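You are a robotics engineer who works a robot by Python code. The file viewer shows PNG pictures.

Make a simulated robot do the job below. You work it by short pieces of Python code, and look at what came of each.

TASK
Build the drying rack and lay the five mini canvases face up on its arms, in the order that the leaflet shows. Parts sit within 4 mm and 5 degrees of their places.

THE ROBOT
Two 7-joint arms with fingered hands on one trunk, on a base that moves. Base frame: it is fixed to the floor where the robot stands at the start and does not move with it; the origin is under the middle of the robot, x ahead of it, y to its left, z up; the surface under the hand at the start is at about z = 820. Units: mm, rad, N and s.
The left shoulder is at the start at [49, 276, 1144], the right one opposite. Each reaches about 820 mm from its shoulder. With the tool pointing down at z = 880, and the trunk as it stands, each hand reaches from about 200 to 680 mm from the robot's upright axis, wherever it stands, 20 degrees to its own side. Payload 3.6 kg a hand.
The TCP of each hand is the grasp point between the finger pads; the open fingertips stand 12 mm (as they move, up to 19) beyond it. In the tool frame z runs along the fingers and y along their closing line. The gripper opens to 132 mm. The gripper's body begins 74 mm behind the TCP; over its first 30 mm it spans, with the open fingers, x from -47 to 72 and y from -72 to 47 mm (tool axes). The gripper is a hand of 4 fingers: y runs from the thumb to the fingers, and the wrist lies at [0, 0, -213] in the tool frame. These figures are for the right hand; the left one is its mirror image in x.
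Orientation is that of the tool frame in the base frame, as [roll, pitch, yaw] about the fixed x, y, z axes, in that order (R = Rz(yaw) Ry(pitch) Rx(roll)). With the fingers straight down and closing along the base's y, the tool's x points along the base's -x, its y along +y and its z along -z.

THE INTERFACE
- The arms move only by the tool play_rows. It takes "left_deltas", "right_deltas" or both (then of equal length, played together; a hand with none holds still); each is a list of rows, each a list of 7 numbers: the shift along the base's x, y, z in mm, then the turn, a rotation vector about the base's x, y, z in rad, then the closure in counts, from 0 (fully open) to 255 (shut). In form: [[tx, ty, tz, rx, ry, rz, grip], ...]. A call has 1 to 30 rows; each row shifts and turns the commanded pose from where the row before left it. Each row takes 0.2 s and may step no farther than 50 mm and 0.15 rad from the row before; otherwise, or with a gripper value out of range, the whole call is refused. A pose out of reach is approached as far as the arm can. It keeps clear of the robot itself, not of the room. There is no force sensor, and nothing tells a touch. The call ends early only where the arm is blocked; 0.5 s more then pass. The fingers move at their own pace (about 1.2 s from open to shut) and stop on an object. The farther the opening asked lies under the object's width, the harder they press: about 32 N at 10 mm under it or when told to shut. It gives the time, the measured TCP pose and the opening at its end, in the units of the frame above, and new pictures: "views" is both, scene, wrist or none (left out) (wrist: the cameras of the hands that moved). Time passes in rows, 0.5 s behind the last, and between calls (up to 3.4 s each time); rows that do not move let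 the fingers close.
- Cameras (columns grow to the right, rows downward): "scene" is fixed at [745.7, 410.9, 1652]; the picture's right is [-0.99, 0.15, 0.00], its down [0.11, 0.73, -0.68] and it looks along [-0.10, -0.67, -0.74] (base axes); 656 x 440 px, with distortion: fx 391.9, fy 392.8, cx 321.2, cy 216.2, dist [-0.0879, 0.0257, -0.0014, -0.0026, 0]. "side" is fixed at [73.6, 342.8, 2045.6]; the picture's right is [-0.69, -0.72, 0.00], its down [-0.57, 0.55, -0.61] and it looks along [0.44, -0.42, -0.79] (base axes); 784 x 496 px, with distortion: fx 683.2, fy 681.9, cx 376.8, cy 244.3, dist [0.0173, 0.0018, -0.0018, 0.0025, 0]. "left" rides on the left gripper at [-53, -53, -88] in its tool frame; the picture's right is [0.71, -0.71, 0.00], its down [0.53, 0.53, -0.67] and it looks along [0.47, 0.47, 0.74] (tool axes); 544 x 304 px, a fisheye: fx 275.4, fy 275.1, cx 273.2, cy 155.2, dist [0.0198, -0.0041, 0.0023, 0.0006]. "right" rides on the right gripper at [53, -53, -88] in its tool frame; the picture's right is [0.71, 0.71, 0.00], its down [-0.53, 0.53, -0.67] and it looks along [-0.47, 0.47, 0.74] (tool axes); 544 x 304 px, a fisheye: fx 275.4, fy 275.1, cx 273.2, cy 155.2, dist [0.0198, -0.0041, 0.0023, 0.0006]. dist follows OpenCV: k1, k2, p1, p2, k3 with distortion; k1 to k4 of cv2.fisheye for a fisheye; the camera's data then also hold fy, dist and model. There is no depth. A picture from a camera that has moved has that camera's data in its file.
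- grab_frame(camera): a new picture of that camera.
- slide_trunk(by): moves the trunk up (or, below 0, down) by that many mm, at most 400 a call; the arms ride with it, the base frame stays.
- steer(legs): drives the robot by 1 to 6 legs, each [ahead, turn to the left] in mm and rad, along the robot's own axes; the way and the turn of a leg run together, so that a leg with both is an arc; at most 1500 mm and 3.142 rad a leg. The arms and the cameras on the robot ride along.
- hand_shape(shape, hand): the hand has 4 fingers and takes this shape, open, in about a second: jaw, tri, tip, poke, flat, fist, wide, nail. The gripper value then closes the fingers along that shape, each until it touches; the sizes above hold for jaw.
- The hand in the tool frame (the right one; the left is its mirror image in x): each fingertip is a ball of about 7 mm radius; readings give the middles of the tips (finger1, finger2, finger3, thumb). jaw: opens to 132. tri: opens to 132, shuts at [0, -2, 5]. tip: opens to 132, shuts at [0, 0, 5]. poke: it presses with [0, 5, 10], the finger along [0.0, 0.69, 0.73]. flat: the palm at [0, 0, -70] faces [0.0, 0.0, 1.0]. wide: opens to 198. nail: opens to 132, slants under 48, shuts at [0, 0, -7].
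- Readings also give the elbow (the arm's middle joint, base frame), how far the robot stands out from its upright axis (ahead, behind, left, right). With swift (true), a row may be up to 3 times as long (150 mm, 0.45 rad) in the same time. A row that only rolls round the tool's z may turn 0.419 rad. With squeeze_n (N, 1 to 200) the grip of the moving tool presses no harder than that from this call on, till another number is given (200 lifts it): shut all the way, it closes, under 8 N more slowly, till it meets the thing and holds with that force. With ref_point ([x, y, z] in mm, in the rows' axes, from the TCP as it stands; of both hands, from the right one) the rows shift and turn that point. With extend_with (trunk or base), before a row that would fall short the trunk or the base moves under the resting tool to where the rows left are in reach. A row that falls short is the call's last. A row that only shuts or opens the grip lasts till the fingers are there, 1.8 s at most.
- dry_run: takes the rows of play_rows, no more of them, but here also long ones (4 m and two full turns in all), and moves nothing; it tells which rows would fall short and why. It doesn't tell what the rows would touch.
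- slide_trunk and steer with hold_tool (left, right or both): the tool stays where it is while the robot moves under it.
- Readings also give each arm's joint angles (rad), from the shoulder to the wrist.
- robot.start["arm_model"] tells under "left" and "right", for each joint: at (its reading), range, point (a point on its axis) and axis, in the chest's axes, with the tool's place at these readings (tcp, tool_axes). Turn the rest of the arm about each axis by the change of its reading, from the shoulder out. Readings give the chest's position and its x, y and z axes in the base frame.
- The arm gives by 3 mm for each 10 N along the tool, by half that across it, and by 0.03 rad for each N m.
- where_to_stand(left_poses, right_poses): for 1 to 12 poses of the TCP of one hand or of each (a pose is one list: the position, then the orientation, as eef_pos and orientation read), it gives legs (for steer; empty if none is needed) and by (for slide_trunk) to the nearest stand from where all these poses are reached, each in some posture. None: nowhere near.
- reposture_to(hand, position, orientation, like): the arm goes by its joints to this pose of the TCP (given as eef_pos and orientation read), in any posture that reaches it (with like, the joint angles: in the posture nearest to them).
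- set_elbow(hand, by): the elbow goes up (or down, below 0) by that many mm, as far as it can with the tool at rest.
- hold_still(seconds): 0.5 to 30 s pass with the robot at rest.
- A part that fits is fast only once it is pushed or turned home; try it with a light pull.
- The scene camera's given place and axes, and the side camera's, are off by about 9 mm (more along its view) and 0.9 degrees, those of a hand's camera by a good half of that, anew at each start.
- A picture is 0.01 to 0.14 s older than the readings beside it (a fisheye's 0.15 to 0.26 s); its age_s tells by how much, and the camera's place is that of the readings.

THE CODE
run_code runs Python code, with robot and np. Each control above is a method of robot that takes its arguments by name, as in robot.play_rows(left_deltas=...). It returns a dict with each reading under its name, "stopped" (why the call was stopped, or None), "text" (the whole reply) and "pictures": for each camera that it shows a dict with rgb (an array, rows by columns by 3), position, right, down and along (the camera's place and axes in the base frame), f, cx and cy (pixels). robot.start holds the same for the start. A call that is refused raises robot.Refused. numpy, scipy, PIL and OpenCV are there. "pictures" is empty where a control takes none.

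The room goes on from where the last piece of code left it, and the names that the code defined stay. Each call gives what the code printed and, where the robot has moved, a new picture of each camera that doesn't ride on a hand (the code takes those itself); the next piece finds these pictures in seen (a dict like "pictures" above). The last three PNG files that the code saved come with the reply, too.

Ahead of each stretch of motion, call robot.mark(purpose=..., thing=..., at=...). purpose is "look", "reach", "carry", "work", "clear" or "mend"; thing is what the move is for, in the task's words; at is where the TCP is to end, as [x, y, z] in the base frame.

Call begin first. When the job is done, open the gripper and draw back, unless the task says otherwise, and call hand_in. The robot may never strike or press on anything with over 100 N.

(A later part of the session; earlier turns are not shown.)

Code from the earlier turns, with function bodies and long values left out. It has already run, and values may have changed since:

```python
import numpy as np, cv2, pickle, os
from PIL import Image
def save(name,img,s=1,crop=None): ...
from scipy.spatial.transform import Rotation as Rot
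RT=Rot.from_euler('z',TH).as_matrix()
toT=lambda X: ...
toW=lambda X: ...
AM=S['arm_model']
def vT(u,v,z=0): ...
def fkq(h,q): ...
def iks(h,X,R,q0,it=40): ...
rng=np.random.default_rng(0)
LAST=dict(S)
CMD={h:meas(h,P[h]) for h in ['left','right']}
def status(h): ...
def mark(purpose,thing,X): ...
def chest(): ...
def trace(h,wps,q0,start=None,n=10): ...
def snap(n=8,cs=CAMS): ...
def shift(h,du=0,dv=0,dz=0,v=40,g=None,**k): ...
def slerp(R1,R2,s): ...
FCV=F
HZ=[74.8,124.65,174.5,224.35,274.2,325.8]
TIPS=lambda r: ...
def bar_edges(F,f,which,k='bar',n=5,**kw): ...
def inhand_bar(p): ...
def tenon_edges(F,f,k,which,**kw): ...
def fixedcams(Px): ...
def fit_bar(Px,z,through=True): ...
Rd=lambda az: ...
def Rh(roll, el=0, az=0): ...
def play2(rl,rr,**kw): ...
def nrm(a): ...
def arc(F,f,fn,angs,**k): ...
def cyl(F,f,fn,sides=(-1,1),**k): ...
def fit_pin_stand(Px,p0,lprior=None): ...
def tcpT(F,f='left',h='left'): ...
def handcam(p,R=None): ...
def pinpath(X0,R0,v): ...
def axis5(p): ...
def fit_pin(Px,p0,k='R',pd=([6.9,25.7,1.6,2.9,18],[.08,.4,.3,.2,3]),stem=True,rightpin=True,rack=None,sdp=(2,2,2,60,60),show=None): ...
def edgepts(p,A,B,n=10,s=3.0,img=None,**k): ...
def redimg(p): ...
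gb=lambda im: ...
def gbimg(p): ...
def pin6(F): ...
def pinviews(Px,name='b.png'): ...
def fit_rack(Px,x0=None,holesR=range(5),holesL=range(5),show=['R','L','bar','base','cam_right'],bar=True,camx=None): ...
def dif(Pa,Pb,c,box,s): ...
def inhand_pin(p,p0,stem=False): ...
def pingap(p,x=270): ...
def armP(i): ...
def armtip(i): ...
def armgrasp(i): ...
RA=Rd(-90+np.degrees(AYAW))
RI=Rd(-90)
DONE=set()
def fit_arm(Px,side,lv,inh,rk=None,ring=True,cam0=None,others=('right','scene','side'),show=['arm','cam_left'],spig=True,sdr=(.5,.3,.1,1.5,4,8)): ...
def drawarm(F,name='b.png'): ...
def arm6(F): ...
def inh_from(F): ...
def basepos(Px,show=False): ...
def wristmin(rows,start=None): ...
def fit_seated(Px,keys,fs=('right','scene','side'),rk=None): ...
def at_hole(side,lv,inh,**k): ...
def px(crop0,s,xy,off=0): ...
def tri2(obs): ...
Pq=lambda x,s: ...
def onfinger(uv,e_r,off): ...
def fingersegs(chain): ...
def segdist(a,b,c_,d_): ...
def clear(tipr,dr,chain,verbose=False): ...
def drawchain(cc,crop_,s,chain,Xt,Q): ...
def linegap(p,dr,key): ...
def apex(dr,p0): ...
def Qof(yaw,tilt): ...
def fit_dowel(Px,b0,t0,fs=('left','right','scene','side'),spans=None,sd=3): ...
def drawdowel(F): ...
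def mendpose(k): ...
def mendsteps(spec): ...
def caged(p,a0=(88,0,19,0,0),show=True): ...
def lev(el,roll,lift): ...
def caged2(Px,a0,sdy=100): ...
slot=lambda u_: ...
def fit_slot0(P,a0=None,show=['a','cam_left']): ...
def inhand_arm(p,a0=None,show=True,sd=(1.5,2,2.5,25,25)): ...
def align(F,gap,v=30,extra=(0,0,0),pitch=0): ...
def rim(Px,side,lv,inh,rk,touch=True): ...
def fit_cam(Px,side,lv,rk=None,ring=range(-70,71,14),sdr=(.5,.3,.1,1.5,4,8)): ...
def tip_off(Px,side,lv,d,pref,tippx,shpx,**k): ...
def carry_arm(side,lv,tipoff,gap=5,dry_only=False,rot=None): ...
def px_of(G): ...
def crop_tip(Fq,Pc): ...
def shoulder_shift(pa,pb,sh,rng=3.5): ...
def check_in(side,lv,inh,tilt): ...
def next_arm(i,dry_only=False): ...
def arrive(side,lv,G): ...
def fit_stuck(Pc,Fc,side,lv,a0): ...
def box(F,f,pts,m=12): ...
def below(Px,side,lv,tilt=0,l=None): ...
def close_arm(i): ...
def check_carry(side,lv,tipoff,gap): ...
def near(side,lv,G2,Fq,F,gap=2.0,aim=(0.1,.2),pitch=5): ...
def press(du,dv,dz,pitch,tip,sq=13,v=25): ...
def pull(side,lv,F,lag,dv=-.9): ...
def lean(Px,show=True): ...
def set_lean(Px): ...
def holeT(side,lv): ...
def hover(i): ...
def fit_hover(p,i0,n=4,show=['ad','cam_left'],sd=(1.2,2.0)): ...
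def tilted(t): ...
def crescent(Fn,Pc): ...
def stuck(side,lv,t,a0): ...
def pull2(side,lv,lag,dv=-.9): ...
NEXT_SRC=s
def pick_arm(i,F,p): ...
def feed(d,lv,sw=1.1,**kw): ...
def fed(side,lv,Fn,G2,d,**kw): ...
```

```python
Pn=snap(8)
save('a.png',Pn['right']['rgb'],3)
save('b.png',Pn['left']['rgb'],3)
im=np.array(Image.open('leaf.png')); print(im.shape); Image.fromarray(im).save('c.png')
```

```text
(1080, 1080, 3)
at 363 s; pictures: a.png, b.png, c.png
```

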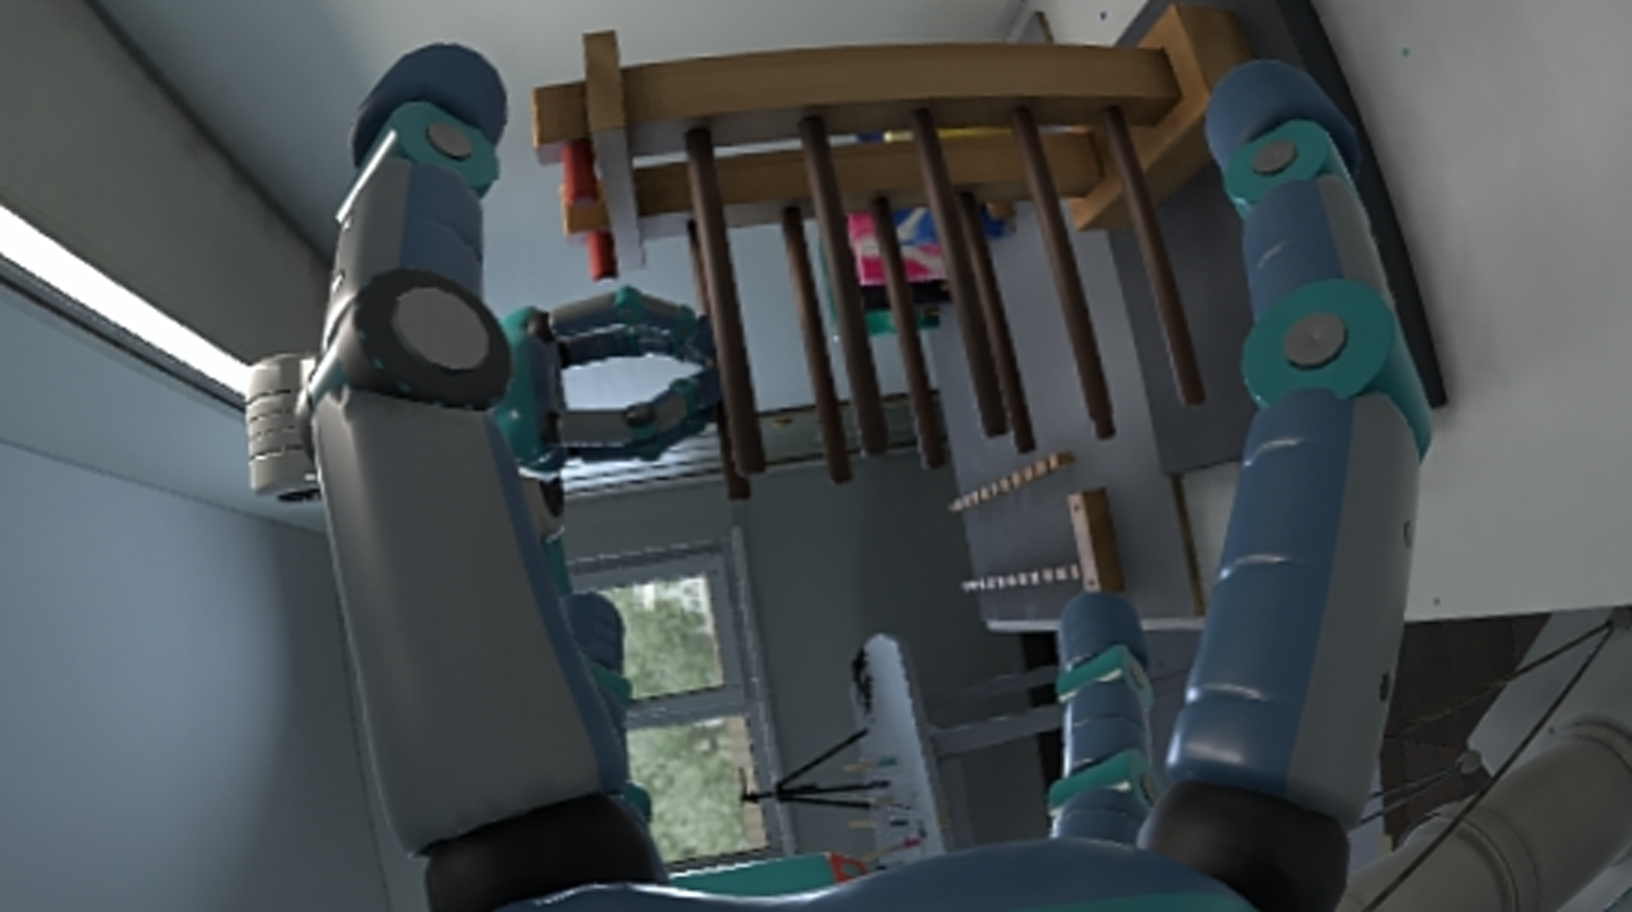

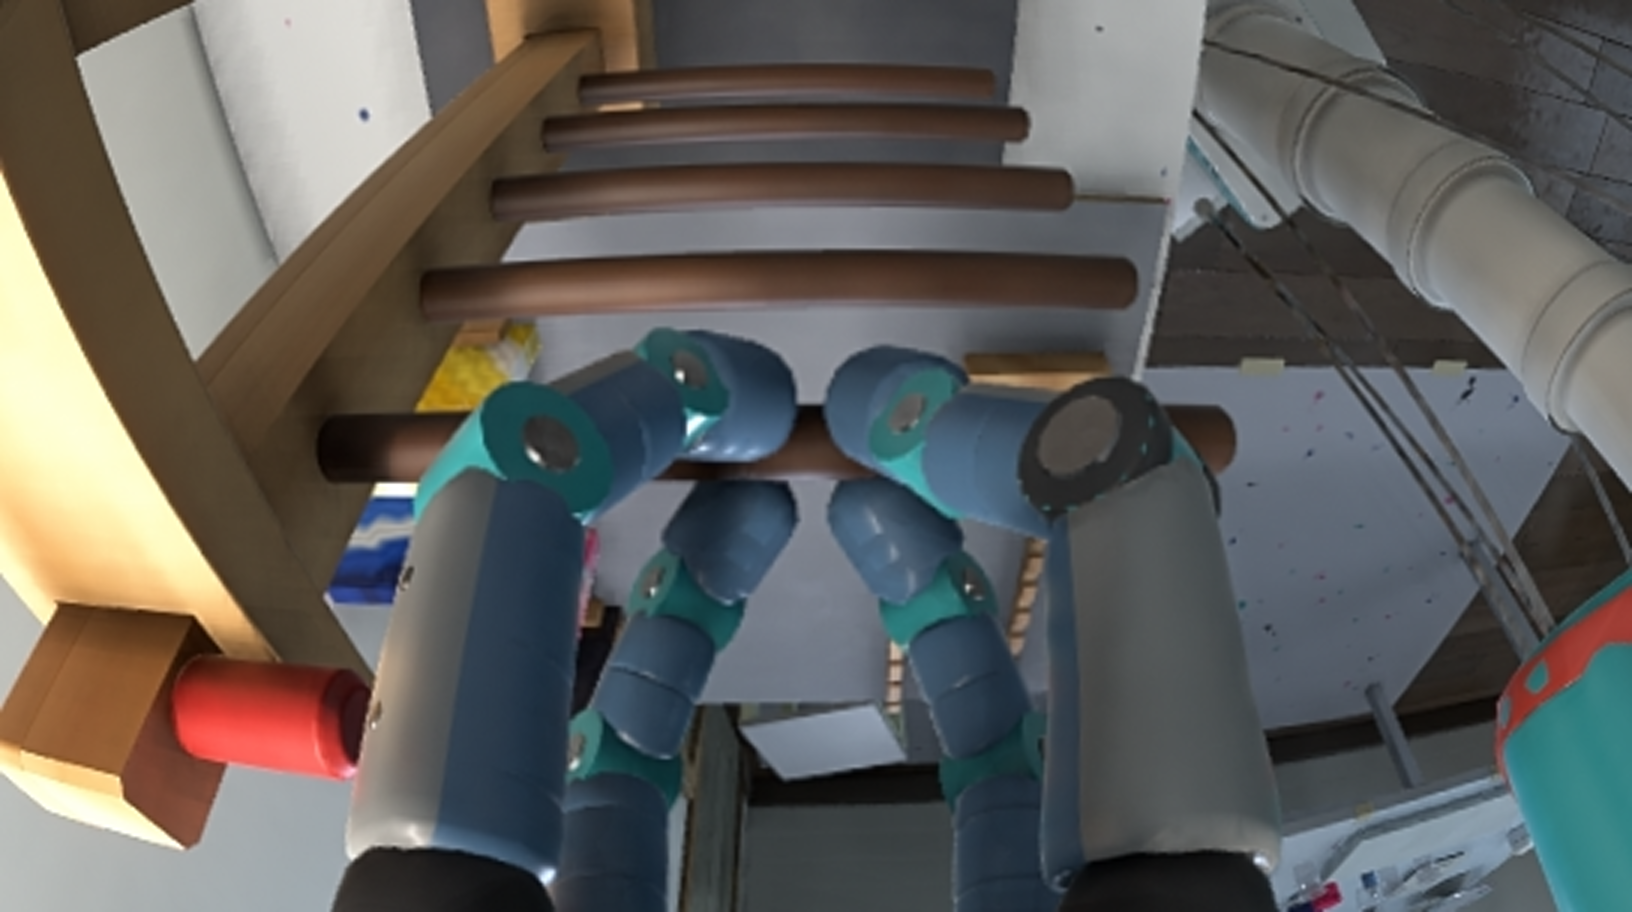

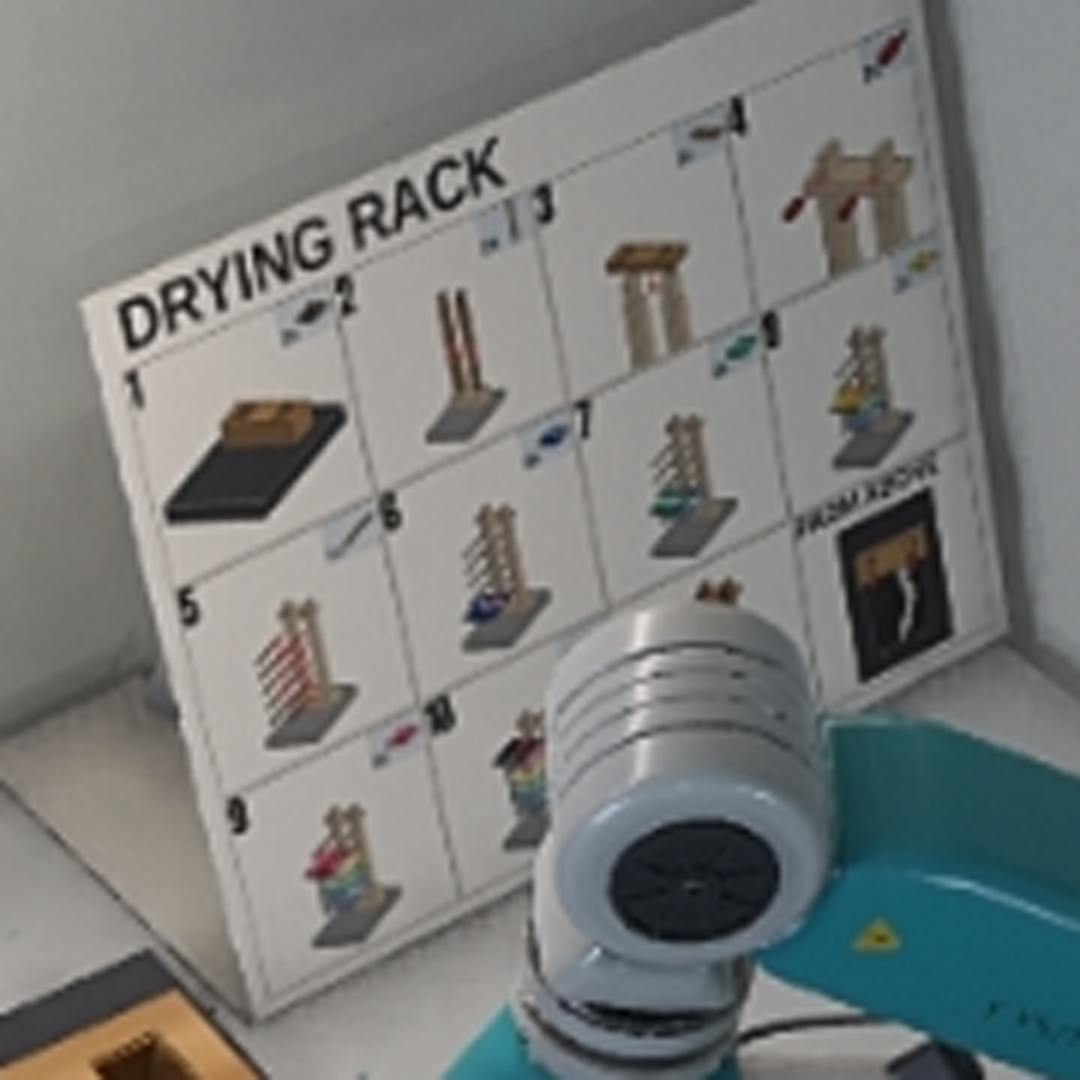

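```python
CV={k:np.array(FCV.x[k]) for k in ['blue','green','yellow','pink','black']}
ORDER=['blue','green','yellow','pink','black']
RC=Rd(-90+np.degrees(.041))
RP=Rh(0)
print(np.round(RT.T@RC,2),np.round(RT.T@RP,2),np.round(RT.T@CMD['left'][1],2))
ZL=[850+HZ[i]+5.83+7.5-2 for i in range(5)]; print(ZL)
q0=LAST['left_joint angles']
def cvpath(name,lv):
    c=CV[name]; g=np.r_[c[:2],950]
    return [('above',toW(g+[0,0,40]),RC),('grasp',toW(g),RC),('lift',toW(g+[-5,0,40]),RC),('out',toW([-10,c[1]*.8+30,1030]),slerp(RC,RP,.15)),('mid',toW([-70,200,max(ZL[lv]+30,1020)]),slerp(RC,RP,.7)),('side',toW([-130,135,ZL[lv]+11]),RP),('corner',toW([-185,120,ZL[lv]+11]),RP),('front',toW([-185,0,ZL[lv]+11]),RP),('in',toW([-145,0,ZL[lv]]),RP)]
for lv,name in enumerate(ORDER):
    print(name); wp=[('up',toW([-120,110,1165]),CMD['left'][1])]+cvpath(name,lv)
    trace('left',wp,q0)
```

```text
[[-0.7  0.7  0. ]
 [ 0.7  0.7  0. ]
 [ 0.   0.  -1. ]] [[-0.   0.   1. ]
 [-0.7  0.7  0. ]
 [-0.7 -0.7  0. ]] [[-0.7  0.7 -0. ]
 [ 0.7  0.7  0. ]
 [ 0.  -0.  -1. ]]
[936.13, 985.98, 1035.83, 1085.6799999999998, 1135.53]
blue
up       [1.32, 1.25, -0.99, 1.9, -1.4, 1.73, -0.67] err 0.0 0.0 minmargin 0.28 elbow [-114.5  395.1 1327.8]
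above    [0.94, 1.3, -1.08, 1.03, -1.51, 1.37, -1.67] err 0.0 0.0 minmargin 0.32 elbow [-124.5  445.  1259.7]
grasp    [0.89, 1.24, -1.1, 0.97, -1.52, 1.3, -1.7] err 0.0 0.0 minmargin 0.65 elbow [-124.3  436.2 1239.3]
lift     [0.93, 1.32, -1.08, 1.07, -1.51, 1.36, -1.65] err 0.0 0.0 minmargin 0.65 elbow [-126.   450.1 1261.4]
out      [0.75, 1.74, -1.02, 1.98, -1.65, 1.0, -0.88] err 0.0 0.0 minmargin 0.54 elbow [-179.4  543.4 1334. ]
mid      [1.04, 1.38, -1.81, 2.49, -2.84, 1.7, 1.1] err 97.3 0.47 minmargin 0.02 elbow [-129.4  461.7 1271.9]
side     [1.45, 0.14, -2.55, 1.83, -2.23, 1.99, 2.52] err 22.5 0.1 minmargin 0.02 elbow [-230.8  113.8 1213.4]
corner   [1.5, -0.07, -2.55, 1.82, -2.01, 1.99, 2.6] err 19.5 0.09 minmargin 0.02 elbow [-284.9   79.4 1210.8]
front    [1.54, -0.17, -2.52, 1.43, -2.05, 1.91, 2.22] err 0.0 0.0 minmargin 0.02 elbow [-315.3   64.2 1217. ]
in       [1.49, -0.09, -2.55, 1.36, -2.15, 1.86, 2.17] err 0.0 0.0 minmargin 0.02 elbow [-292.1   76.9 1207.3]
green
up       [1.32, 1.25, -0.99, 1.9, -1.4, 1.73, -0.67] err 0.0 0.0 minmargin 0.28 elbow [-114.5  395.1 1327.8]
above    [0.64, 1.6, -1.18, 0.81, -1.09, 1.23, -2.29] err 0.0 0.0 minmargin 0.34 elbow [-166.5  533.2 1287.8]
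grasp    [0.6, 1.51, -1.19, 0.73, -1.08, 1.17, -2.32] err 0.0 0.0 minmargin 0.68 elbow [-161.   524.1 1261.8]
lift     [0.62, 1.62, -1.18, 0.86, -1.08, 1.21, -2.27] err 0.0 0.0 minmargin 0.68 elbow [-170.1  538.2 1292.8]
out      [0.45, 2.17, -1.24, 1.86, -0.96, 0.55, -1.77] err 0.0 0.0 minmargin 0.4 elbow [-257.5  576.3 1427. ]
mid      [0.62, 1.38, -1.32, 2.49, -2.84, 1.67, 0.87] err 104.9 0.51 minmargin 0.02 elbow [-153.1  502.8 1226.8]
side     [1.61, 0.15, -2.55, 2.0, -2.15, 1.99, 2.57] err 19.4 0.08 minmargin 0.02 elbow [-232.6  101.2 1262.8]
corner   [1.66, -0.05, -2.55, 1.99, -1.92, 1.99, 2.66] err 5.5 0.02 minmargin 0.02 elbow [-288.8   67.2 1259.9]
front    [1.72, -0.14, -2.48, 1.6, -1.95, 1.89, 2.26] err 0.0 0.0 minmargin 0.02 elbow [-318.7   53.7 1270.2]
in       [1.68, -0.09, -2.55, 1.54, -2.03, 1.82, 2.23] err 0.0 0.0 minmargin 0.02 elbow [-299.3   62.1 1262.6]
yellow
up       [1.32, 1.25, -0.99, 1.9, -1.4, 1.73, -0.67] err 0.0 0.0 minmargin 0.28 elbow [-114.5  395.1 1327.8]
above    [1.07, 1.1, -1.1, 0.87, -1.59, 1.42, -1.61] err 0.0 0.0 minmargin 0.31 elbow [-112.7  376.9 1247.2]
grasp    [1.03, 1.04, -1.11, 0.8, -1.6, 1.35, -1.64] err 0.0 0.0 minmargin 0.6 elbow [-115.2  366.4 1226.7]
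lift     [1.06, 1.12, -1.1, 0.92, -1.59, 1.42, -1.58] err 0.0 0.0 minmargin 0.59 elbow [-113.1  383.1 1248. ]
out      [0.87, 1.53, -1.03, 1.92, -1.74, 1.15, -0.75] err 0.0 0.0 minmargin 0.6 elbow [-147.1  500.6 1299. ]
mid      [0.98, 1.48, -1.6, 2.49, -2.84, 1.67, 0.99] err 78.1 0.38 minmargin 0.02 elbow [-139.7  486.8 1287. ]
side     [1.76, 0.18, -2.55, 2.14, -2.1, 1.99, 2.59] err 11.5 0.05 minmargin 0.02 elbow [-235.5   97.6 1313.1]
corner   [1.81, -0.01, -2.5, 2.14, -1.88, 1.99, 2.67] err 0.0 0.0 minmargin 0.02 elbow [-289.4   64.9 1309.5]
front    [1.87, -0.08, -2.42, 1.74, -1.91, 1.88, 2.26] err 0.0 0.0 minmargin 0.03 elbow [-318.1   53.5 1319.9]
in       [1.84, -0.04, -2.5, 1.69, -1.98, 1.81, 2.24] err 0.0 0.0 minmargin 0.07 elbow [-300.5   60.  1313.2]
pink
up       [1.32, 1.25, -0.99, 1.9, -1.4, 1.73, -0.67] err 0.0 0.0 minmargin 0.28 elbow [-114.5  395.1 1327.8]
above    [0.82, 1.46, -1.08, 1.07, -1.41, 1.3, -1.81] err 0.0 0.0 minmargin 0.32 elbow [-142.7  492.7 1275.5]
grasp    [0.77, 1.4, -1.1, 1.01, -1.41, 1.23, -1.83] err 0.0 0.0 minmargin 0.72 elbow [-140.   484.4 1254.4]
lift     [0.81, 1.48, -1.08, 1.11, -1.4, 1.29, -1.79] err 0.0 0.0 minmargin 0.72 elbow [-144.9  497.2 1278.1]
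out      [0.63, 1.93, -1.06, 1.99, -1.51, 0.82, -1.07] err 0.0 0.0 minmargin 0.52 elbow [-213.3  567.8 1373. ]
mid      [0.68, 1.55, -1.06, 2.49, -2.84, 1.63, 0.79] err 62.6 0.26 minmargin 0.02 elbow [-158.   520.4 1281.4]
side     [1.91, 0.24, -2.55, 2.27, -2.07, 1.99, 2.57] err 0.6 0.0 minmargin 0.02 elbow [-239.   103.6 1365. ]
corner   [1.95, 0.07, -2.44, 2.27, -1.85, 1.99, 2.64] err 0.0 0.0 minmargin 0.02 elbow [-288.6   71.7 1360.4]
front    [2.01, -0.0, -2.35, 1.86, -1.89, 1.89, 2.23] err 0.0 0.0 minmargin 0.03 elbow [-315.9   61.4 1367.4]
in       [1.97, 0.04, -2.44, 1.82, -1.97, 1.82, 2.21] err 0.0 0.0 minmargin 0.12 elbow [-297.9   67.4 1360.7]
black
up       [1.32, 1.25, -0.99, 1.9, -1.4, 1.73, -0.67] err 0.0 0.0 minmargin 0.28 elbow [-114.5  395.1 1327.8]
above    [0.71, 1.57, -1.11, 1.0, -1.26, 1.24, -2.02] err 0.0 0.0 minmargin 0.33 elbow [-158.9  521.6 1288.1]
grasp    [0.67, 1.5, -1.13, 0.94, -1.26, 1.18, -2.04] err 0.0 0.0 minmargin 0.77 elbow [-154.3  513.6 1265.5]
lift     [0.7, 1.59, -1.11, 1.04, -1.26, 1.23, -2.0] err 0.0 0.0 minmargin 0.78 elbow [-161.8  526.  1291.8]
out      [0.53, 2.07, -1.14, 1.95, -1.29, 0.65, -1.36] err 0.0 0.0 minmargin 0.49 elbow [-240.9  576.1 1406.1]
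mid      [0.34, 1.44, -0.41, 2.49, -2.84, 1.69, 0.48] err 60.2 0.17 minmargin 0.02 elbow [-172.7  538.1 1240.4]
side     [2.04, 0.34, -2.5, 2.38, -2.07, 1.99, 2.49] err 0.0 0.0 minmargin 0.02 elbow [-239.1  123.2 1416.5]
corner   [2.09, 0.16, -2.37, 2.38, -1.83, 1.99, 2.58] err 0.0 0.0 minmargin 0.02 elbow [-288.2   88.5 1412.6]
front    [2.13, 0.08, -2.29, 1.96, -1.87, 1.9, 2.18] err 0.0 0.0 minmargin 0.03 elbow [-314.2   76.4 1412.9]
in       [2.09, 0.12, -2.38, 1.92, -1.96, 1.83, 2.16] err 0.0 0.0 minmargin 0.12 elbow [-295.5   82.1 1406. ]
at 363 s; pictures: none, as the robot has not moved
```

```python
print({k:v for k,v in LAST.items() if k not in('pictures','text')})
def family(x,r,dz=0,n=60,q0s=None):
    cp,cR=chest(); cp=cp+[0,0,dz]; h='left'; lo,hi=np.array(AM[h]['range']).T; out=[]
    for i in range(n):
        q0=lo+(hi-lo)*(.05+.9*rng.random(7)); q,ok=iks(h,cR.T@(toW(x)-cp),cR.T@r,q0)
        if ok: out.append((np.minimum(q-lo,hi-q).min(),q,toT(cR@fkq(h,q)[2][3]+cp)))
    return sorted(out,key=lambda o:o[2][2])
for lv in (0,3):
  for dz in (0,):
    print('lv',lv,dz)
    for m,q,el in family([-145,0,ZL[lv]],RP,dz): print(round(m,2),q.round(2).tolist(),el.round().tolist())
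```

```text
{'stopped': None, 'clock': 362.8, 'left_eef_pos': [650.6, -401.8, 1131.9], 'left_orientation': [3.141, -0.005, 2.134], 'left_gripper_width': 18.4, 'left_shape': 'jaw', 'left_fingertips': [[-12.7, 0.1, 4.4], [0.0, 13.2, 3.5], [13.5, -0.4, 4.5], [-0.8, -12.0, 4.0]], 'left_joint angles': [1.351, 1.047, -1.066, 1.674, -1.51, 1.702, -0.714], 'left_elbow': [702.8, -116.9, 1309.9], 'right_eef_pos': [500.1, -662.0, 1121.6], 'right_orientation': [-1.86, 0.769, -1.289], 'right_gripper_width': 131.8, 'right_shape': 'jaw', 'right_fingertips': [[72.4, -0.1, 5.0], [0.1, 72.1, 4.6], [-72.0, 0.1, 5.3], [0.9, -73.2, 5.5]], 'right_joint angles': [1.555, 0.56, -1.944, 0.976, -2.505, -0.85, 1.871], 'right_elbow': [80.2, -639.9, 1295.6], 'trunk travel left (down, up)': [-555.0, 121.0], 'robot x, y, heading': [152.7, -167.2, -0.951], 'stands out': [701.0, 260.0, 543.0, 411.0], 'chest position': [153.2, -164.4, 1274.1], 'chest axes': [[0.5789, -0.8154, -0.0056], [0.8154, 0.5789, -0.0003], [0.0035, -0.0044, 1.0]], 'arm_model': {'left': {'at': [1.65579, 0.56077, -1.0732, 1.38911, -1.49156, 1.80519, -0.38467], 'range': [[-1.15192, 2.96706], [-0.40143, 2.56563], [-2.56563, 2.56563], [0.03491, 2.51327], [-2.86234, 2.86234], [-2.00713, 2.00713], [-3.00197, 3.00197]], 'point': [[18.8, 214.6, 1.5], [38.8, 276.2, 22.3], [128.9, 297.0, 36.9], [344.5, 317.6, 77.3], [404.0, 245.9, 103.3], [473.7, 69.4, 151.6], [475.8, 69.4, 96.6]], 'axis': [[0.0003, -0.9553, -0.2955], [-0.0859, -0.2944, 0.9518], [-0.9626, -0.222, -0.1556], [0.1982, -0.1849, -0.9626], [-0.3559, 0.9015, -0.2465], [0.9261, 0.3755, 0.0363], [-0.0392, 0.0, 0.9992]], 'slides': [False, False, False, False, False, False, False], 'tcp': [482.0, 69.4, -61.1], 'tool_axes': [[-0.9992, -0.0004, -0.0392], [-0.0004, 1.0, 0.0], [0.0392, 0.0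, -0.9992]], 'np': (array([[ 18.8, 214.6,   1.5],
       [ 38.8, 276.2,  22.3],
       [128.9, 297. ,  36.9],
       [344.5, 317.6,  77.3],
       [404. , 245.9, 103.3],
       [473.7,  69.4, 151.6],
       [475.8,  69.4,  96.6]]), array([[ 0. , -1. , -0.3],
       [-0.1, -0.3,  1. ],
       [-1. , -0.2, -0.2],
       [ 0.2, -0.2, -1. ],
       [-0.4,  0.9, -0.2],
       [ 0.9,  0.4,  0. ],
       [-0. ,  0. ,  1. ]]), array([482. ,  69.4, -61.1]), array([[-1., -0.,  0.],
       [-0.,  1.,  0.],
       [-0.,  0., -1.]]))}, 'right': {'at': [1.51041, 1.29591, -0.90792, 1.61827, -1.33622, 1.96646, 2.30349], 'range': [[-1.15192, 2.96706], [-0.40143, 2.56563], [-2.56563, 2.56563], [0.03491, 2.51327], [-2.86234, 2.86234], [-2.00713, 2.00713], [-3.00197, 3.00197]], 'point': [[18.8, -214.5, 1.5], [38.9, -277.0, 19.5], [89.6, -352.9, 39.9], [228.5, -513.3, 99.6], [307.0, -479.3, 144.5], [438.4, -358.4, 225.2], [440.5, -358.4, 170.2]], 'axis': [[-0.0003, -0.9553, 0.2956], [-0.0595, -0.295, -0.9536], [0.5425, -0.8115, 0.2172], [-0.4687, -0.0778, 0.8799], [0.6706, 0.617, 0.4118], [-0.6682, 0.7436, -0.026], [0.039, 0.0, -0.9992]], 'slides': [False, False, False, False, False, False, False], 'tcp': [446.6, -358.4, 12.4], 'tool_axes': [[-0.9992, 0.0003, -0.039], [0.0003, 1.0, 0.0], [0.039, 0.0, -0.9992]], 'np': (array([[  18.8, -214.5,    1.5],
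       [  38.9, -277. ,   19.5],
       [  89.6, -352.9,   39.9],
       [ 228.5, -513.3,   99.6],
       [ 307. , -479.3,  144.5],
       [ 438.4, -358.4,  225.2],
       [ 440.5, -358.4,  170.2]]), array([[-0. , -1. ,  0.3],
       [-0.1, -0.3, -1. ],
       [ 0.5, -0.8,  0.2],
       [-0.5, -0.1,  0.9],
       [ 0.7,  0.6,  0.4],
       [-0.7,  0.7, -0. ],
       [ 0. ,  0. , -1. ]]), array([ 446.6, -358.4,   12.4]), array([[-1.,  0.,  0.],
       [ 0.,  1.,  0.],
       [-0.,  0., -1.]]))}}, "right joints allow a turn about the tool's z of": [1.222, -4.887], "left joints allow a turn about the tool's z of": [2.269, -3.665]}
lv 0 0
0.04 [0.03, -0.37, -0.26, 1.35, -1.96, -1.07, -2.26] [-487.0, 254.0, 988.0]
0.03 [0.03, -0.37, -0.25, 1.35, 1.17, 1.06, 0.89] [-489.0, 253.0, 988.0]
0.01 [0.03, -0.39, -0.23, 1.35, 1.14, 1.04, 0.89] [-493.0, 250.0, 990.0]
0.28 [0.39, 0.14, -0.97, 1.37, -1.16, -1.73, -2.25] [-324.0, 282.0, 992.0]
0.24 [0.42, 0.16, -1.01, 1.38, -1.11, -1.77, -2.24] [-314.0, 280.0, 996.0]
0.22 [0.44, 0.17, -1.04, 1.38, 2.06, 1.79, 0.92] [-309.0, 278.0, 999.0]
0.2 [0.45, 0.18, -1.06, 1.38, 2.08, 1.8, 0.92] [-305.0, 277.0, 1001.0]
0.18 [0.48, 0.2, -1.09, 1.38, 2.12, 1.83, 0.94] [-298.0, 275.0, 1005.0]
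0.11 [0.54, 0.23, -1.18, 1.38, -0.92, -1.9, -2.15] [-283.0, 268.0, 1015.0]
0.1 [0.56, 0.23, -1.2, 1.38, 2.25, 1.91, 1.0] [-279.0, 266.0, 1018.0]
0.05 [0.61, 0.25, -1.27, 1.38, 2.33, 1.96, 1.05] [-267.0, 259.0, 1027.0]
0.01 [0.65, 0.27, -1.33, 1.38, 2.4, 2.0, 1.08] [-259.0, 254.0, 1035.0]
0.04 [1.48, -0.08, -2.53, 1.36, -2.17, 1.87, 2.15] [-288.0, 79.0, 1206.0]
0.0 [1.5, -0.11, -2.57, 1.36, 1.02, -1.84, -0.96] [-296.0, 74.0, 1209.0]
0.0 [1.5, -0.11, -2.57, 1.36, 1.02, -1.84, -0.96] [-296.0, 74.0, 1209.0]
lv 3 0
0.36 [0.28, -0.04, -0.64, 1.82, 1.75, 1.52, 0.32] [-379.0, 269.0, 981.0]
0.41 [0.32, 0.01, -0.68, 1.82, 1.79, 1.58, 0.33] [-361.0, 271.0, 984.0]
0.21 [0.37, 0.08, -0.74, 1.82, -1.28, -1.68, -2.79] [-336.0, 273.0, 991.0]
0.0 [0.06, -0.4, -0.38, 1.8, -1.71, -1.07, -2.83] [-492.0, 240.0, 994.0]
0.0 [0.06, -0.4, -0.38, 1.8, 1.43, 1.07, 0.31] [-492.0, 240.0, 994.0]
0.0 [0.06, -0.4, -0.38, 1.8, 1.43, 1.07, 0.31] [-492.0, 240.0, 994.0]
0.0 [0.06, -0.4, -0.38, 1.8, 1.43, 1.07, 0.31] [-492.0, 240.0, 994.0]
0.0 [0.06, -0.4, -0.38, 1.8, 1.43, 1.07, 0.31] [-492.0, 240.0, 994.0]
0.11 [0.53, 0.23, -0.91, 1.83, -1.1, -1.9, -2.7] [-278.0, 270.0, 1017.0]
0.06 [0.57, 0.26, -0.95, 1.83, 2.09, 1.95, 0.47] [-266.0, 268.0, 1025.0]
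0.03 [0.6, 0.28, -0.98, 1.83, -1.02, -1.98, -2.65] [-257.0, 266.0, 1031.0]
0.0 [0.62, 0.3, -1.01, 1.83, -0.99, -2.01, -2.63] [-250.0, 264.0, 1037.0]
0.0 [0.62, 0.3, -1.01, 1.83, 2.15, 2.01, 0.51] [-250.0, 264.0, 1037.0]
0.0 [1.83, 0.18, -2.29, 1.83, -2.15, 2.01, 2.11] [-250.0, 90.0, 1339.0]
0.0 [1.83, 0.18, -2.29, 1.83, 1.0, -2.01, -1.04] [-250.0, 90.0, 1339.0]
0.06 [2.03, -0.05, -2.51, 1.82, 1.26, -1.71, -0.89] [-325.0, 58.0, 1368.0]
at 363 s; pictures: none, as the robot has not moved
```

```python
def fkT(q,h='left'):
    cp,cR=chest(); x,r,J,A=fkq(h,q); return toT(cR@x+cp),cR@r,toT(J@cR.T+cp)
def ikT(x,r,q0,h='left'):
    cp,cR=chest(); return iks(h,cR.T@(toW(x)-cp),cR.T@r,q0,it=100)
lo,hi=np.array(AM['left']['range']).T
def bestq(x,r,q0):
    q=np.array(q0,float)
    for it in range(60):
        q,ok=ikT(x,r,q); cp,cR=chest(); xx,rr,J,Ax=fkq('left',q); Jm=np.r_[np.cross(Ax,xx-J).T/300,Ax.T]; nv=np.linalg.svd(Jm)[2][-1]
        gr=1/(q-lo+.05)**3-1/(hi-q+.05)**3; s=np.clip(gr@nv*.02,-.05,.05); q=q+s*nv
    return ikT(x,r,q)[0]
def za(r): r=RT.T@r; return r[:,2].round(2).tolist(),(r@np.array([-1,-1,0])/2**.5).round(2).tolist()
for lv in range(5):
    for nm,x in (('side',[-130,135,ZL[lv]+11]),('corner',[-185,120,ZL[lv]+11]),('front',[-185,0,ZL[lv]+11]),('in',[-145,0,ZL[lv]])):
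        q=bestq(x,RP,[.3,0,-.7,1.7,-1.4,-1.5,-2.4]); print(lv,nm,q.round(2).tolist(),round(np.minimum(q-lo,hi-q).min(),2),fkT(q)[2][3].round().tolist())
qa=ikT([60,300,1040],RC,[0.93,1.32,-1.08,1.07,-1.51,1.36,-1.65])[0]; qb=bestq([-130,135,ZL[0]+11],RP,[.3,0,-.7,1.7,-1.4,-1.5,-2.4])
for s in np.linspace(0,1,11):
    q=qa+(qb-qa)*s; x,r,J=fkT(q); print(round(s,1),x.round().tolist(),za(r),'far edge',(x+RT.T@r[:,2]*122).round().tolist(),'wrist',J[5].round().tolist(),'elbow',J[3].round().tolist())
```

```text
0 side [-0.1, 0.24, -0.64, 1.83, -1.43, -1.37, -2.39] 0.62 [-403.0, 417.0, 968.0]
0 corner [-0.16, 0.14, -0.72, 1.83, -1.56, -1.42, -2.4] 0.54 [-440.0, 406.0, 965.0]
0 front [0.2, -0.03, -0.8, 1.43, -1.46, -1.58, -2.37] 0.37 [-397.0, 288.0, 973.0]
0 in [0.26, 0.02, -0.76, 1.37, -1.38, -1.54, -2.31] 0.42 [-372.0, 286.0, 978.0]
1 side [-0.08, 0.27, -0.64, 2.0, -1.37, -1.42, -2.55] 0.45 [-392.0, 419.0, 969.0]
1 corner [-0.15, 0.14, -0.73, 1.99, -1.53, -1.43, -2.57] 0.43 [-439.0, 405.0, 964.0]
1 front [0.2, -0.03, -0.78, 1.61, -1.46, -1.59, -2.54] 0.37 [-396.0, 289.0, 974.0]
1 in [0.25, 0.03, -0.73, 1.55, -1.38, -1.55, -2.49] 0.43 [-370.0, 289.0, 977.0]
2 side [0.01, 0.35, -0.69, 2.15, -1.28, -1.56, -2.7] 0.3 [-354.0, 416.0, 976.0]
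2 corner [-0.09, 0.17, -0.76, 2.14, -1.48, -1.51, -2.75] 0.25 [-418.0, 397.0, 964.0]
2 front [0.24, -0.03, -0.78, 1.75, -1.44, -1.62, -2.7] 0.3 [-387.0, 281.0, 977.0]
2 in [0.29, 0.04, -0.72, 1.7, -1.35, -1.58, -2.65] 0.36 [-360.0, 284.0, 981.0]
3 side [0.17, 0.46, -0.76, 2.28, -1.17, -1.76, -2.82] 0.19 [-299.0, 402.0, 994.0]
3 corner [0.13, 0.3, -0.87, 2.28, -1.36, -1.79, -2.9] 0.11 [-341.0, 377.0, 976.0]
3 front [0.36, 0.03, -0.82, 1.87, -1.35, -1.75, -2.84] 0.16 [-352.0, 265.0, 989.0]
3 in [0.38, 0.09, -0.75, 1.82, -1.27, -1.69, -2.78] 0.22 [-332.0, 273.0, 992.0]
4 side [0.32, 0.51, -0.78, 2.39, -1.09, -1.92, -2.94] 0.06 [-256.0, 378.0, 1016.0]
4 corner [0.36, 0.37, -0.94, 2.39, -1.29, -2.01, -3.0] 0.0 [-280.0, 341.0, 1001.0]
4 front [0.54, 0.1, -0.87, 1.96, -1.25, -1.93, -2.96] 0.04 [-305.0, 241.0, 1015.0]
4 in [0.52, 0.15, -0.79, 1.92, -1.18, -1.83, -2.9] 0.1 [-294.0, 255.0, 1014.0]
0.0 [60.0, 300.0, 1040.0] ([-0.0, -0.0, -1.0], [0.04, -1.0, -0.0]) far edge [60.0, 300.0, 918.0] wrist [60.0, 300.0, 1253.0] elbow [-146.0, 498.0, 1302.0]
0.1 [43.0, 213.0, 984.0] ([0.02, -0.24, -0.97], [-0.14, -0.96, 0.23]) far edge [45.0, 184.0, 865.0] wrist [39.0, 263.0, 1191.0] elbow [-138.0, 481.0, 1262.0]
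0.2 [10.0, 130.0, 945.0] ([0.01, -0.48, -0.88], [-0.26, -0.85, 0.46]) far edge [11.0, 72.0, 838.0] wrist [8.0, 233.0, 1132.0] elbow [-138.0, 467.0, 1219.0]
0.3 [-30.0, 59.0, 927.0] ([0.01, -0.7, -0.71], [-0.32, -0.68, 0.66]) far edge [-30.0, -26.0, 840.0] wrist [-31.0, 208.0, 1079.0] elbow [-147.0, 456.0, 1175.0]
0.4 [-68.0, 5.0, 928.0] ([0.04, -0.87, -0.5], [-0.33, -0.48, 0.81]) far edge [-63.0, -101.0, 867.0] wrist [-76.0, 189.0, 1034.0] elbow [-164.0, 447.0, 1131.0]
0.5 [-95.0, -29.0, 942.0] ([0.14, -0.95, -0.26], [-0.3, -0.3, 0.91]) far edge [-77.0, -145.0, 910.0] wrist [-125.0, 174.0, 998.0] elbow [-190.0, 441.0, 1090.0]
0.6 [-108.0, -40.0, 961.0] ([0.31, -0.95, -0.05], [-0.27, -0.14, 0.95]) far edge [-70.0, -155.0, 955.0] wrist [-174.0, 162.0, 972.0] elbow [-223.0, 436.0, 1053.0]
0.7 [-109.0, -26.0, 976.0] ([0.53, -0.84, 0.1], [-0.24, -0.03, 0.97]) far edge [-44.0, -128.0, 988.0] wrist [-223.0, 153.0, 954.0] elbow [-262.0, 432.0, 1021.0]
0.8 [-107.0, 11.0, 979.0] ([0.76, -0.63, 0.16], [-0.19, 0.02, 0.98]) far edge [-14.0, -66.0, 999.0] wrist [-268.0, 146.0, 945.0] elbow [-306.0, 428.0, 996.0]
0.9 [-110.0, 67.0, 969.0] ([0.93, -0.34, 0.12], [-0.12, 0.02, 0.99]) far edge [4.0, 25.0, 984.0] wrist [-308.0, 140.0, 943.0] elbow [-354.0, 424.0, 978.0]
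1.0 [-130.0, 135.0, 947.0] ([1.0, 0.0, 0.0], [-0.0, -0.0, 1.0]) far edge [-8.0, 135.0, 947.0] wrist [-343.0, 135.0, 947.0] elbow [-403.0, 417.0, 968.0]
at 363 s; pictures: none, as the robot has not moved
```

```python
def longrows(wps,start=None,g=0.):
    X,R=start or CMD['left']; rows=[]
    for w in wps:
        x,r=w[-2],w[-1]; rows.append(list(map(float,np.r_[x-X,Rot.from_matrix(r@R.T).as_rotvec()]))+[g]); X,R=x,r
    return rows
wp=[('up',toW([-120,110,1165]),CMD['left'][1])]+cvpath('blue',0)
r=robot.dry_run(left_deltas=longrows(wp,g=255.)); print(r['text']); print({k:v for k,v in r.items() if k not in('text','pictures','arm_model')}.keys())
r=robot.dry_run(left_deltas=longrows(wp[:3],g=255.)); print(r['text'])
```

```text
left hand would fall short: row 6, 7, 8, 9, 10 (row 6: joint 5 at its end (1 is at the shoulder); short by 30.0 mm and 0.367 rad; another posture of the arm reaches the last pose; with extend_with the robot looks for a place from which the rows are in reach)
left fingertips at the last pose, as now bent (base frame): [[600.0, -428.0, 945.0], [600.0, -428.0, 926.0], [596.0, -446.0, 926.0], [597.0, -445.0, 944.0]]
dict_keys(['stopped', 'left hand would fall short', 'left fingertips at the last pose, as now bent (base frame)'])
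every row is in reach
left fingertips at the last pose, as now bent (base frame): [[924.0, -213.0, 945.0], [928.0, -194.0, 945.0], [910.0, -191.0, 945.0], [907.0, -209.0, 945.0]]
at 363 s; pictures: scene, side
```

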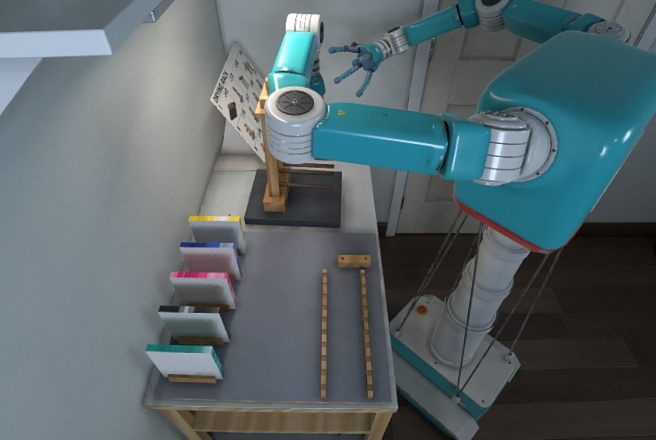

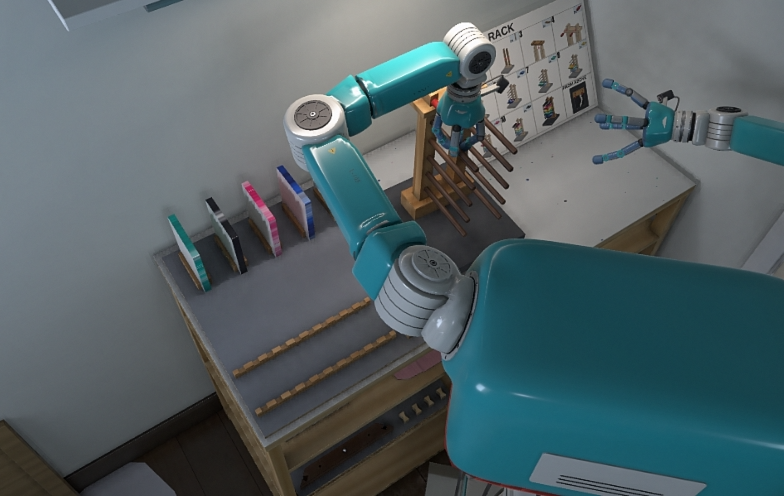

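```python
from scipy.optimize import least_squares
import time
def fkb(Q):
    """batch FK in the T frame -> tcp, R, joint points, axes"""
    cp,cR=chest(); m=AM['left']; pts,ax,tc,ta=m['np']; n=len(Q); R=np.tile(np.eye(3),(n,1,1)); t=np.zeros((n,3)); J=np.zeros((n,7,3)); A=np.zeros((n,7,3))
    for i in range(7):
        p=R@pts[i]+t; a=R@ax[i]; J[:,i]=p; A[:,i]=a
        th=Q[:,i]-m['at'][i]; K=np.zeros((n,3,3)); K[:,0,1]=-a[:,2];K[:,0,2]=a[:,1];K[:,1,0]=a[:,2];K[:,1,2]=-a[:,0];K[:,2,0]=-a[:,1];K[:,2,1]=a[:,0]
        Ri=np.eye(3)+np.sin(th)[:,None,None]*K+(1-np.cos(th))[:,None,None]*(K@K); R=Ri@R; t=np.einsum('nij,nj->ni',Ri,t-p)+p
    M=RT.T@cR; o=toT(cp)
    return (R@tc+t)@M.T+o, M@(R@ta), J@M.T+o, A@M.T
aT=np.array([-1,-1,0])/2**.5; zT=np.array([0,0,1.]); bT=np.cross(zT,aT)
CPTS=np.array([z*zT+b*bT for z in(-6,36,78,121) for b in(-63.5,-21,21,63.5)]); CRAD=np.full(len(CPTS),7.5)
HPTS=np.array([[0,0,0],[0,0,-45],[0,0,-95],[0,0,-150],[0,0,-213],75*aT-88*zT]); HRAD=np.array([25,48,55,50,55,28.])
def sdbox(P,lo_,hi_):
    c=(np.array(lo_)+hi_)/2; h=(np.array(hi_)-lo_)/2; d=np.abs(P-c)-h
    return np.linalg.norm(np.maximum(d,0),axis=-1)+np.minimum(d.max(-1),0)
def obstacles(left):
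    B=[([-165,-52,850],[0,52,1131]),([-47,-76,850],[28,76,1195]),([-190,-110,800],[86,110,850]),([-298,-500,700],[225,640,829]),([225,-500,700],[400,900,2000]),([-272,224,820],[-145,590,850])]
    for k in ORDER:
        c=CV[k]; B.append(([c[0]-45,c[1]-20,820],[c[0]+45,c[1]+20,852]))
        if k in left: B.append(([c[0]-64,c[1]-11,820],[c[0]+64,c[1]+11,957]))
    return B
def clear(X,R,B,canvas=True):
    P=np.r_[CPTS,HPTS] if canvas else HPTS; rad=np.r_[CRAD,HRAD] if canvas else HRAD
    W=X[:,None]+np.einsum('nij,kj->nki',R,P)
    return np.min([sdbox(W,*b) for b in B],0)-rad
def nullv(X,J,A):
    Jm=np.concatenate([np.cross(A,X[:,None]-J)/300,A],2).transpose(0,2,1)   # n,6,7
    N=np.stack([(-1)**k*np.linalg.det(np.delete(Jm,k,2)) for k in range(7)],1); return N/np.linalg.norm(N,axis=1)[:,None]
def optpath(Q0,xe,Re,B,wn=6,cl=25,canvas=True,marg=.4,wx=1/260,nfev=60):
    n=len(Q0); qs=Q0[0]
    def resb(V):
        m=len(V); Q=np.concatenate([np.tile(qs,(m,1,1)),V.reshape(m,n-1,7)],1); dQ=np.diff(Q,axis=1); Qm=(Q[:,1:]+Q[:,:-1])/2
        X,R,J,A=fkb(Q.reshape(-1,7)); Xm,Rm,Jm,Am=fkb(Qm.reshape(-1,7)); N=nullv(Xm,Jm,Am).reshape(m,n-1,7)
        c=np.r_[cl*np.minimum(1,(np.arange(n))/3)]; c[-1]=0; c[-2]=cl/2
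        pen=np.maximum(c[None,:,None]-clear(X,R,B,canvas).reshape(m,n,-1),0)[:,1:-1]/12
        X=X.reshape(m,n,3); R=R.reshape(m,n,3,3); F=X+R[...,2]*120
        lim=np.maximum(marg-np.minimum(Q-lo,hi-Q),0)*3
        e=np.concatenate([(X[:,-1]-xe)/3,(R[:,-1]-Re).reshape(m,9)*30],1)
        return np.concatenate([dQ.reshape(m,-1)*.7,np.diff(dQ,axis=1).reshape(m,-1)*1.2,np.diff(X,axis=1).reshape(m,-1)*wx,np.diff(F,axis=1).reshape(m,-1)*wx,np.diff(R,axis=1).reshape(m,-1)*.7,np.diff(X,2,axis=1).reshape(m,-1)*wx*2,(N*dQ).sum(-1)*wn,pen.reshape(m,-1),lim.reshape(m,-1),e],1)
    def jac(v):
        V=np.tile(v,(len(v)+1,1)); V[1:]+=np.eye(len(v))*1e-5; r=resb(V); return ((r[1:]-r[0])/1e-5).T
    s=least_squares(lambda v:resb(v[None])[0],Q0[1:].ravel(),jac,max_nfev=nfev)
    return np.r_[qs[None],s.x.reshape(-1,7)],s.cost
def report(Q,B,canvas=True):
    X,R,J,A=fkb(Q); c=clear(X,R,B,canvas).min(1); Qm=(Q[1:]+Q[:-1])/2; Xm,Rm,Jm,Am=fkb(Qm); nn=np.r_[0,(nullv(Xm,Jm,Am)*np.diff(Q,axis=0)).sum(1)]
    for i in range(len(Q)): print(i,Q[i].round(2).tolist(),'tcp',X[i].round().tolist(),'z',R[i][:,2].round(2).tolist(),'a',(R[i]@aT).round(2).tolist(),'elb',J[i,3].round().tolist(),'clr',round(c[i]),'null',round(nn[i],2))
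qs=ikT([114,299,985],RC,[0.93,1.32,-1.08,1.07,-1.51,1.36,-1.65])[0]
qm=np.array([0.1,1.2,-.9,1.8,-1.45,0,-2.0]); qe=bestq([-185,125,ZL[0]+11],RP,[.3,0,-.7,1.7,-1.4,-1.5,-2.4])
Q0=np.r_[np.linspace(qs,qm,8),np.linspace(qm,qe,8)[1:]]
B0=obstacles(ORDER[1:]); t0=time.time()
Q,c=optpath(Q0,[-185,125,ZL[0]+11],RT.T@RP,B0); print(c,time.time()-t0); report(Q,B0)
```

```text
1.3114814533779484 3.3829939365386963
0 [0.92, 1.31, -1.08, 1.06, -1.51, 1.35, -1.65] tcp [114.0, 299.0, 985.0] z [-0.0, 0.0, -1.0] a [0.04, -1.0, -0.0] elb [-126.0, 449.0, 1259.0] clr 5 null 0.0
1 [0.89, 1.37, -1.03, 1.27, -1.41, 1.35, -1.71] tcp [68.0, 261.0, 1000.0] z [-0.07, -0.1, -0.99] a [-0.14, -0.99, 0.11] elb [-131.0, 466.0, 1268.0] clr 8 null -0.0
2 [0.84, 1.42, -0.97, 1.46, -1.33, 1.27, -1.77] tcp [26.0, 217.0, 1013.0] z [-0.11, -0.23, -0.97] a [-0.3, -0.92, 0.25] elb [-137.0, 480.0, 1271.0] clr 16 null -0.0
3 [0.76, 1.47, -0.93, 1.6, -1.31, 1.11, -1.77] tcp [4.0, 198.0, 1013.0] z [-0.08, -0.34, -0.94] a [-0.34, -0.87, 0.35] elb [-146.0, 498.0, 1274.0] clr 39 null -0.0
4 [0.65, 1.54, -0.91, 1.74, -1.32, 0.88, -1.71] tcp [-9.0, 191.0, 1006.0] z [-0.01, -0.45, -0.89] a [-0.33, -0.84, 0.42] elb [-158.0, 520.0, 1280.0] clr 40 null -0.0
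5 [0.53, 1.6, -0.91, 1.87, -1.38, 0.6, -1.6] tcp [-21.0, 191.0, 996.0] z [0.09, -0.55, -0.83] a [-0.27, -0.81, 0.52] elb [-171.0, 540.0, 1288.0] clr 33 null -0.0
6 [0.4, 1.66, -0.93, 1.96, -1.47, 0.28, -1.45] tcp [-34.0, 196.0, 986.0] z [0.18, -0.66, -0.73] a [-0.18, -0.75, 0.63] elb [-184.0, 556.0, 1294.0] clr 25 null -0.0
7 [0.28, 1.67, -0.97, 2.01, -1.57, -0.05, -1.28] tcp [-47.0, 205.0, 975.0] z [0.25, -0.76, -0.6] a [-0.08, -0.63, 0.77] elb [-193.0, 567.0, 1291.0] clr 27 null -0.0
8 [0.16, 1.64, -1.01, 2.0, -1.66, -0.35, -1.15] tcp [-63.0, 216.0, 966.0] z [0.31, -0.84, -0.44] a [0.02, -0.46, 0.89] elb [-200.0, 576.0, 1276.0] clr 25 null 0.0
9 [0.05, 1.55, -1.03, 1.98, -1.69, -0.63, -1.08] tcp [-80.0, 224.0, 959.0] z [0.38, -0.89, -0.27] a [0.1, -0.25, 0.96] elb [-209.0, 583.0, 1246.0] clr 26 null 0.0
10 [-0.05, 1.42, -1.03, 1.96, -1.68, -0.86, -1.12] tcp [-100.0, 227.0, 953.0] z [0.48, -0.87, -0.09] a [0.13, -0.04, 0.99] elb [-225.0, 588.0, 1202.0] clr 30 null 0.0
11 [-0.12, 1.22, -1.0, 1.96, -1.62, -1.06, -1.29] tcp [-122.0, 221.0, 949.0] z [0.64, -0.77, 0.06] a [0.09, 0.15, 0.99] elb [-253.0, 586.0, 1144.0] clr 29 null 0.0
12 [-0.16, 0.95, -0.96, 1.97, -1.55, -1.24, -1.58] tcp [-144.0, 203.0, 946.0] z [0.81, -0.56, 0.14] a [-0.01, 0.24, 0.97] elb [-295.0, 563.0, 1075.0] clr 25 null 0.0
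13 [-0.12, 0.62, -0.93, 1.93, -1.49, -1.42, -1.96] tcp [-165.0, 167.0, 944.0] z [0.95, -0.29, 0.13] a [-0.08, 0.18, 0.98] elb [-343.0, 503.0, 1009.0] clr 13 null 0.0
14 [-0.05, 0.28, -0.87, 1.84, -1.43, -1.62, -2.38] tcp [-185.0, 125.0, 947.0] z [1.0, -0.0, 0.0] a [-0.0, 0.0, 1.0] elb [-388.0, 414.0, 969.0] clr 2 null 0.0
at 363 s; pictures: none, as the robot has not moved
```

```python
def Qwps(Q):
    X,R,J,A=fkb(Q); return [(str(i),toW(X[i]),RT@R[i]) for i in range(len(Q))]
g=np.r_[CV['blue'][:2],950]
pre=[('up',toW([-120,110,1165]),CMD['left'][1]),('above',toW(g+[0,0,40]),RC),('grasp',toW(g),RC)]
post=[('front',toW([-185,0,ZL[0]+11]),RP),('in',toW([-145,0,ZL[0]]),RP)]
wp=pre+Qwps(Q)+post
print(robot.dry_run(left_deltas=longrows(wp,g=255.))['text'])
trace('left',wp,q0)
```

```text
every row is in reach
left fingertips at the last pose, as now bent (base frame): [[600.0, -428.0, 945.0], [600.0, -428.0, 927.0], [596.0, -446.0, 927.0], [597.0, -445.0, 944.0]]
up       [1.32, 1.25, -0.99, 1.9, -1.4, 1.73, -0.67] err 0.0 0.0 minmargin 0.28 elbow [-114.5  395.1 1327.8]
above    [0.94, 1.3, -1.08, 1.03, -1.51, 1.37, -1.67] err 0.0 0.0 minmargin 0.32 elbow [-124.5  445.  1259.7]
grasp    [0.89, 1.24, -1.1, 0.97, -1.52, 1.3, -1.7] err 0.0 0.0 minmargin 0.65 elbow [-124.3  436.2 1239.3]
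0        [0.92, 1.31, -1.08, 1.06, -1.51, 1.35, -1.65] err 0.0 0.0 minmargin 0.66 elbow [-125.9  449.1 1258.9]
1        [0.89, 1.37, -1.03, 1.27, -1.41, 1.35, -1.71] err 0.0 0.0 minmargin 0.65 elbow [-131.4  466.3 1267.8]
2        [0.84, 1.42, -0.97, 1.46, -1.33, 1.27, -1.77] err 0.0 0.0 minmargin 0.66 elbow [-136.9  480.  1271.6]
3        [0.76, 1.47, -0.93, 1.6, -1.3, 1.1, -1.77] err 0.0 0.0 minmargin 0.75 elbow [-145.6  498.3 1274.6]
4        [0.66, 1.54, -0.91, 1.74, -1.32, 0.88, -1.72] err 0.0 0.0 minmargin 0.77 elbow [-157.5  519.6 1280.3]
5        [0.54, 1.61, -0.92, 1.87, -1.38, 0.59, -1.6] err 0.0 0.0 minmargin 0.64 elbow [-171.1  539.7 1288.5]
6        [0.41, 1.66, -0.94, 1.96, -1.47, 0.28, -1.45] err 0.0 0.0 minmargin 0.55 elbow [-183.4  555.3 1294.8]
7        [0.14, 1.64, -0.8, 2.0, -1.37, 0.01, -1.51] err 0.0 0.0 minmargin 0.51 elbow [-198.8  573.9 1280.4]
8        [-0.38, 1.24, -0.16, 1.98, -1.24, 0.17, -1.82] err 0.0 0.0 minmargin 0.52 elbow [-276.1  617.4 1173.4]
9        [-0.48, 0.84, 0.05, 1.95, -1.11, 0.34, -2.09] err 0.0 0.0 minmargin 0.54 elbow [-363.1  607.5 1086.3]
10       [-0.52, 0.49, 0.16, 1.93, -1.01, 0.44, -2.32] err 0.0 0.0 minmargin 0.56 elbow [-442.4  564.4 1030.5]
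11       [-0.55, 0.13, 0.22, 1.94, -0.95, 0.49, -2.57] err 0.0 0.0 minmargin 0.44 elbow [-519.1  492.   999. ]
12       [-0.55, -0.29, 0.27, 1.94, -0.93, 0.51, -2.88] err 0.0 0.0 minmargin 0.11 elbow [-587.2  383.9 1000.8]
13       [-0.52, -0.38, 0.32, 1.96, -0.98, 0.51, -2.98] err 46.0 0.23 minmargin 0.02 elbow [-592.1  355.2 1003.6]
14       [-0.54, -0.38, 0.25, 2.04, -1.17, 0.34, -2.98] err 90.7 0.49 minmargin 0.02 elbow [-595.9  355.5 1005.8]
front    [-0.13, -0.38, 0.43, 1.96, -1.25, 0.34, -2.98] err 223.9 0.54 minmargin 0.02 elbow [-512.4  296.1  980.4]
in       [0.09, -0.38, 0.62, 1.97, -1.26, 0.38, -2.98] err 283.7 0.56 minmargin 0.02 elbow [-467.5  260.1  982.3]
at 363 s; pictures: scene, side
```

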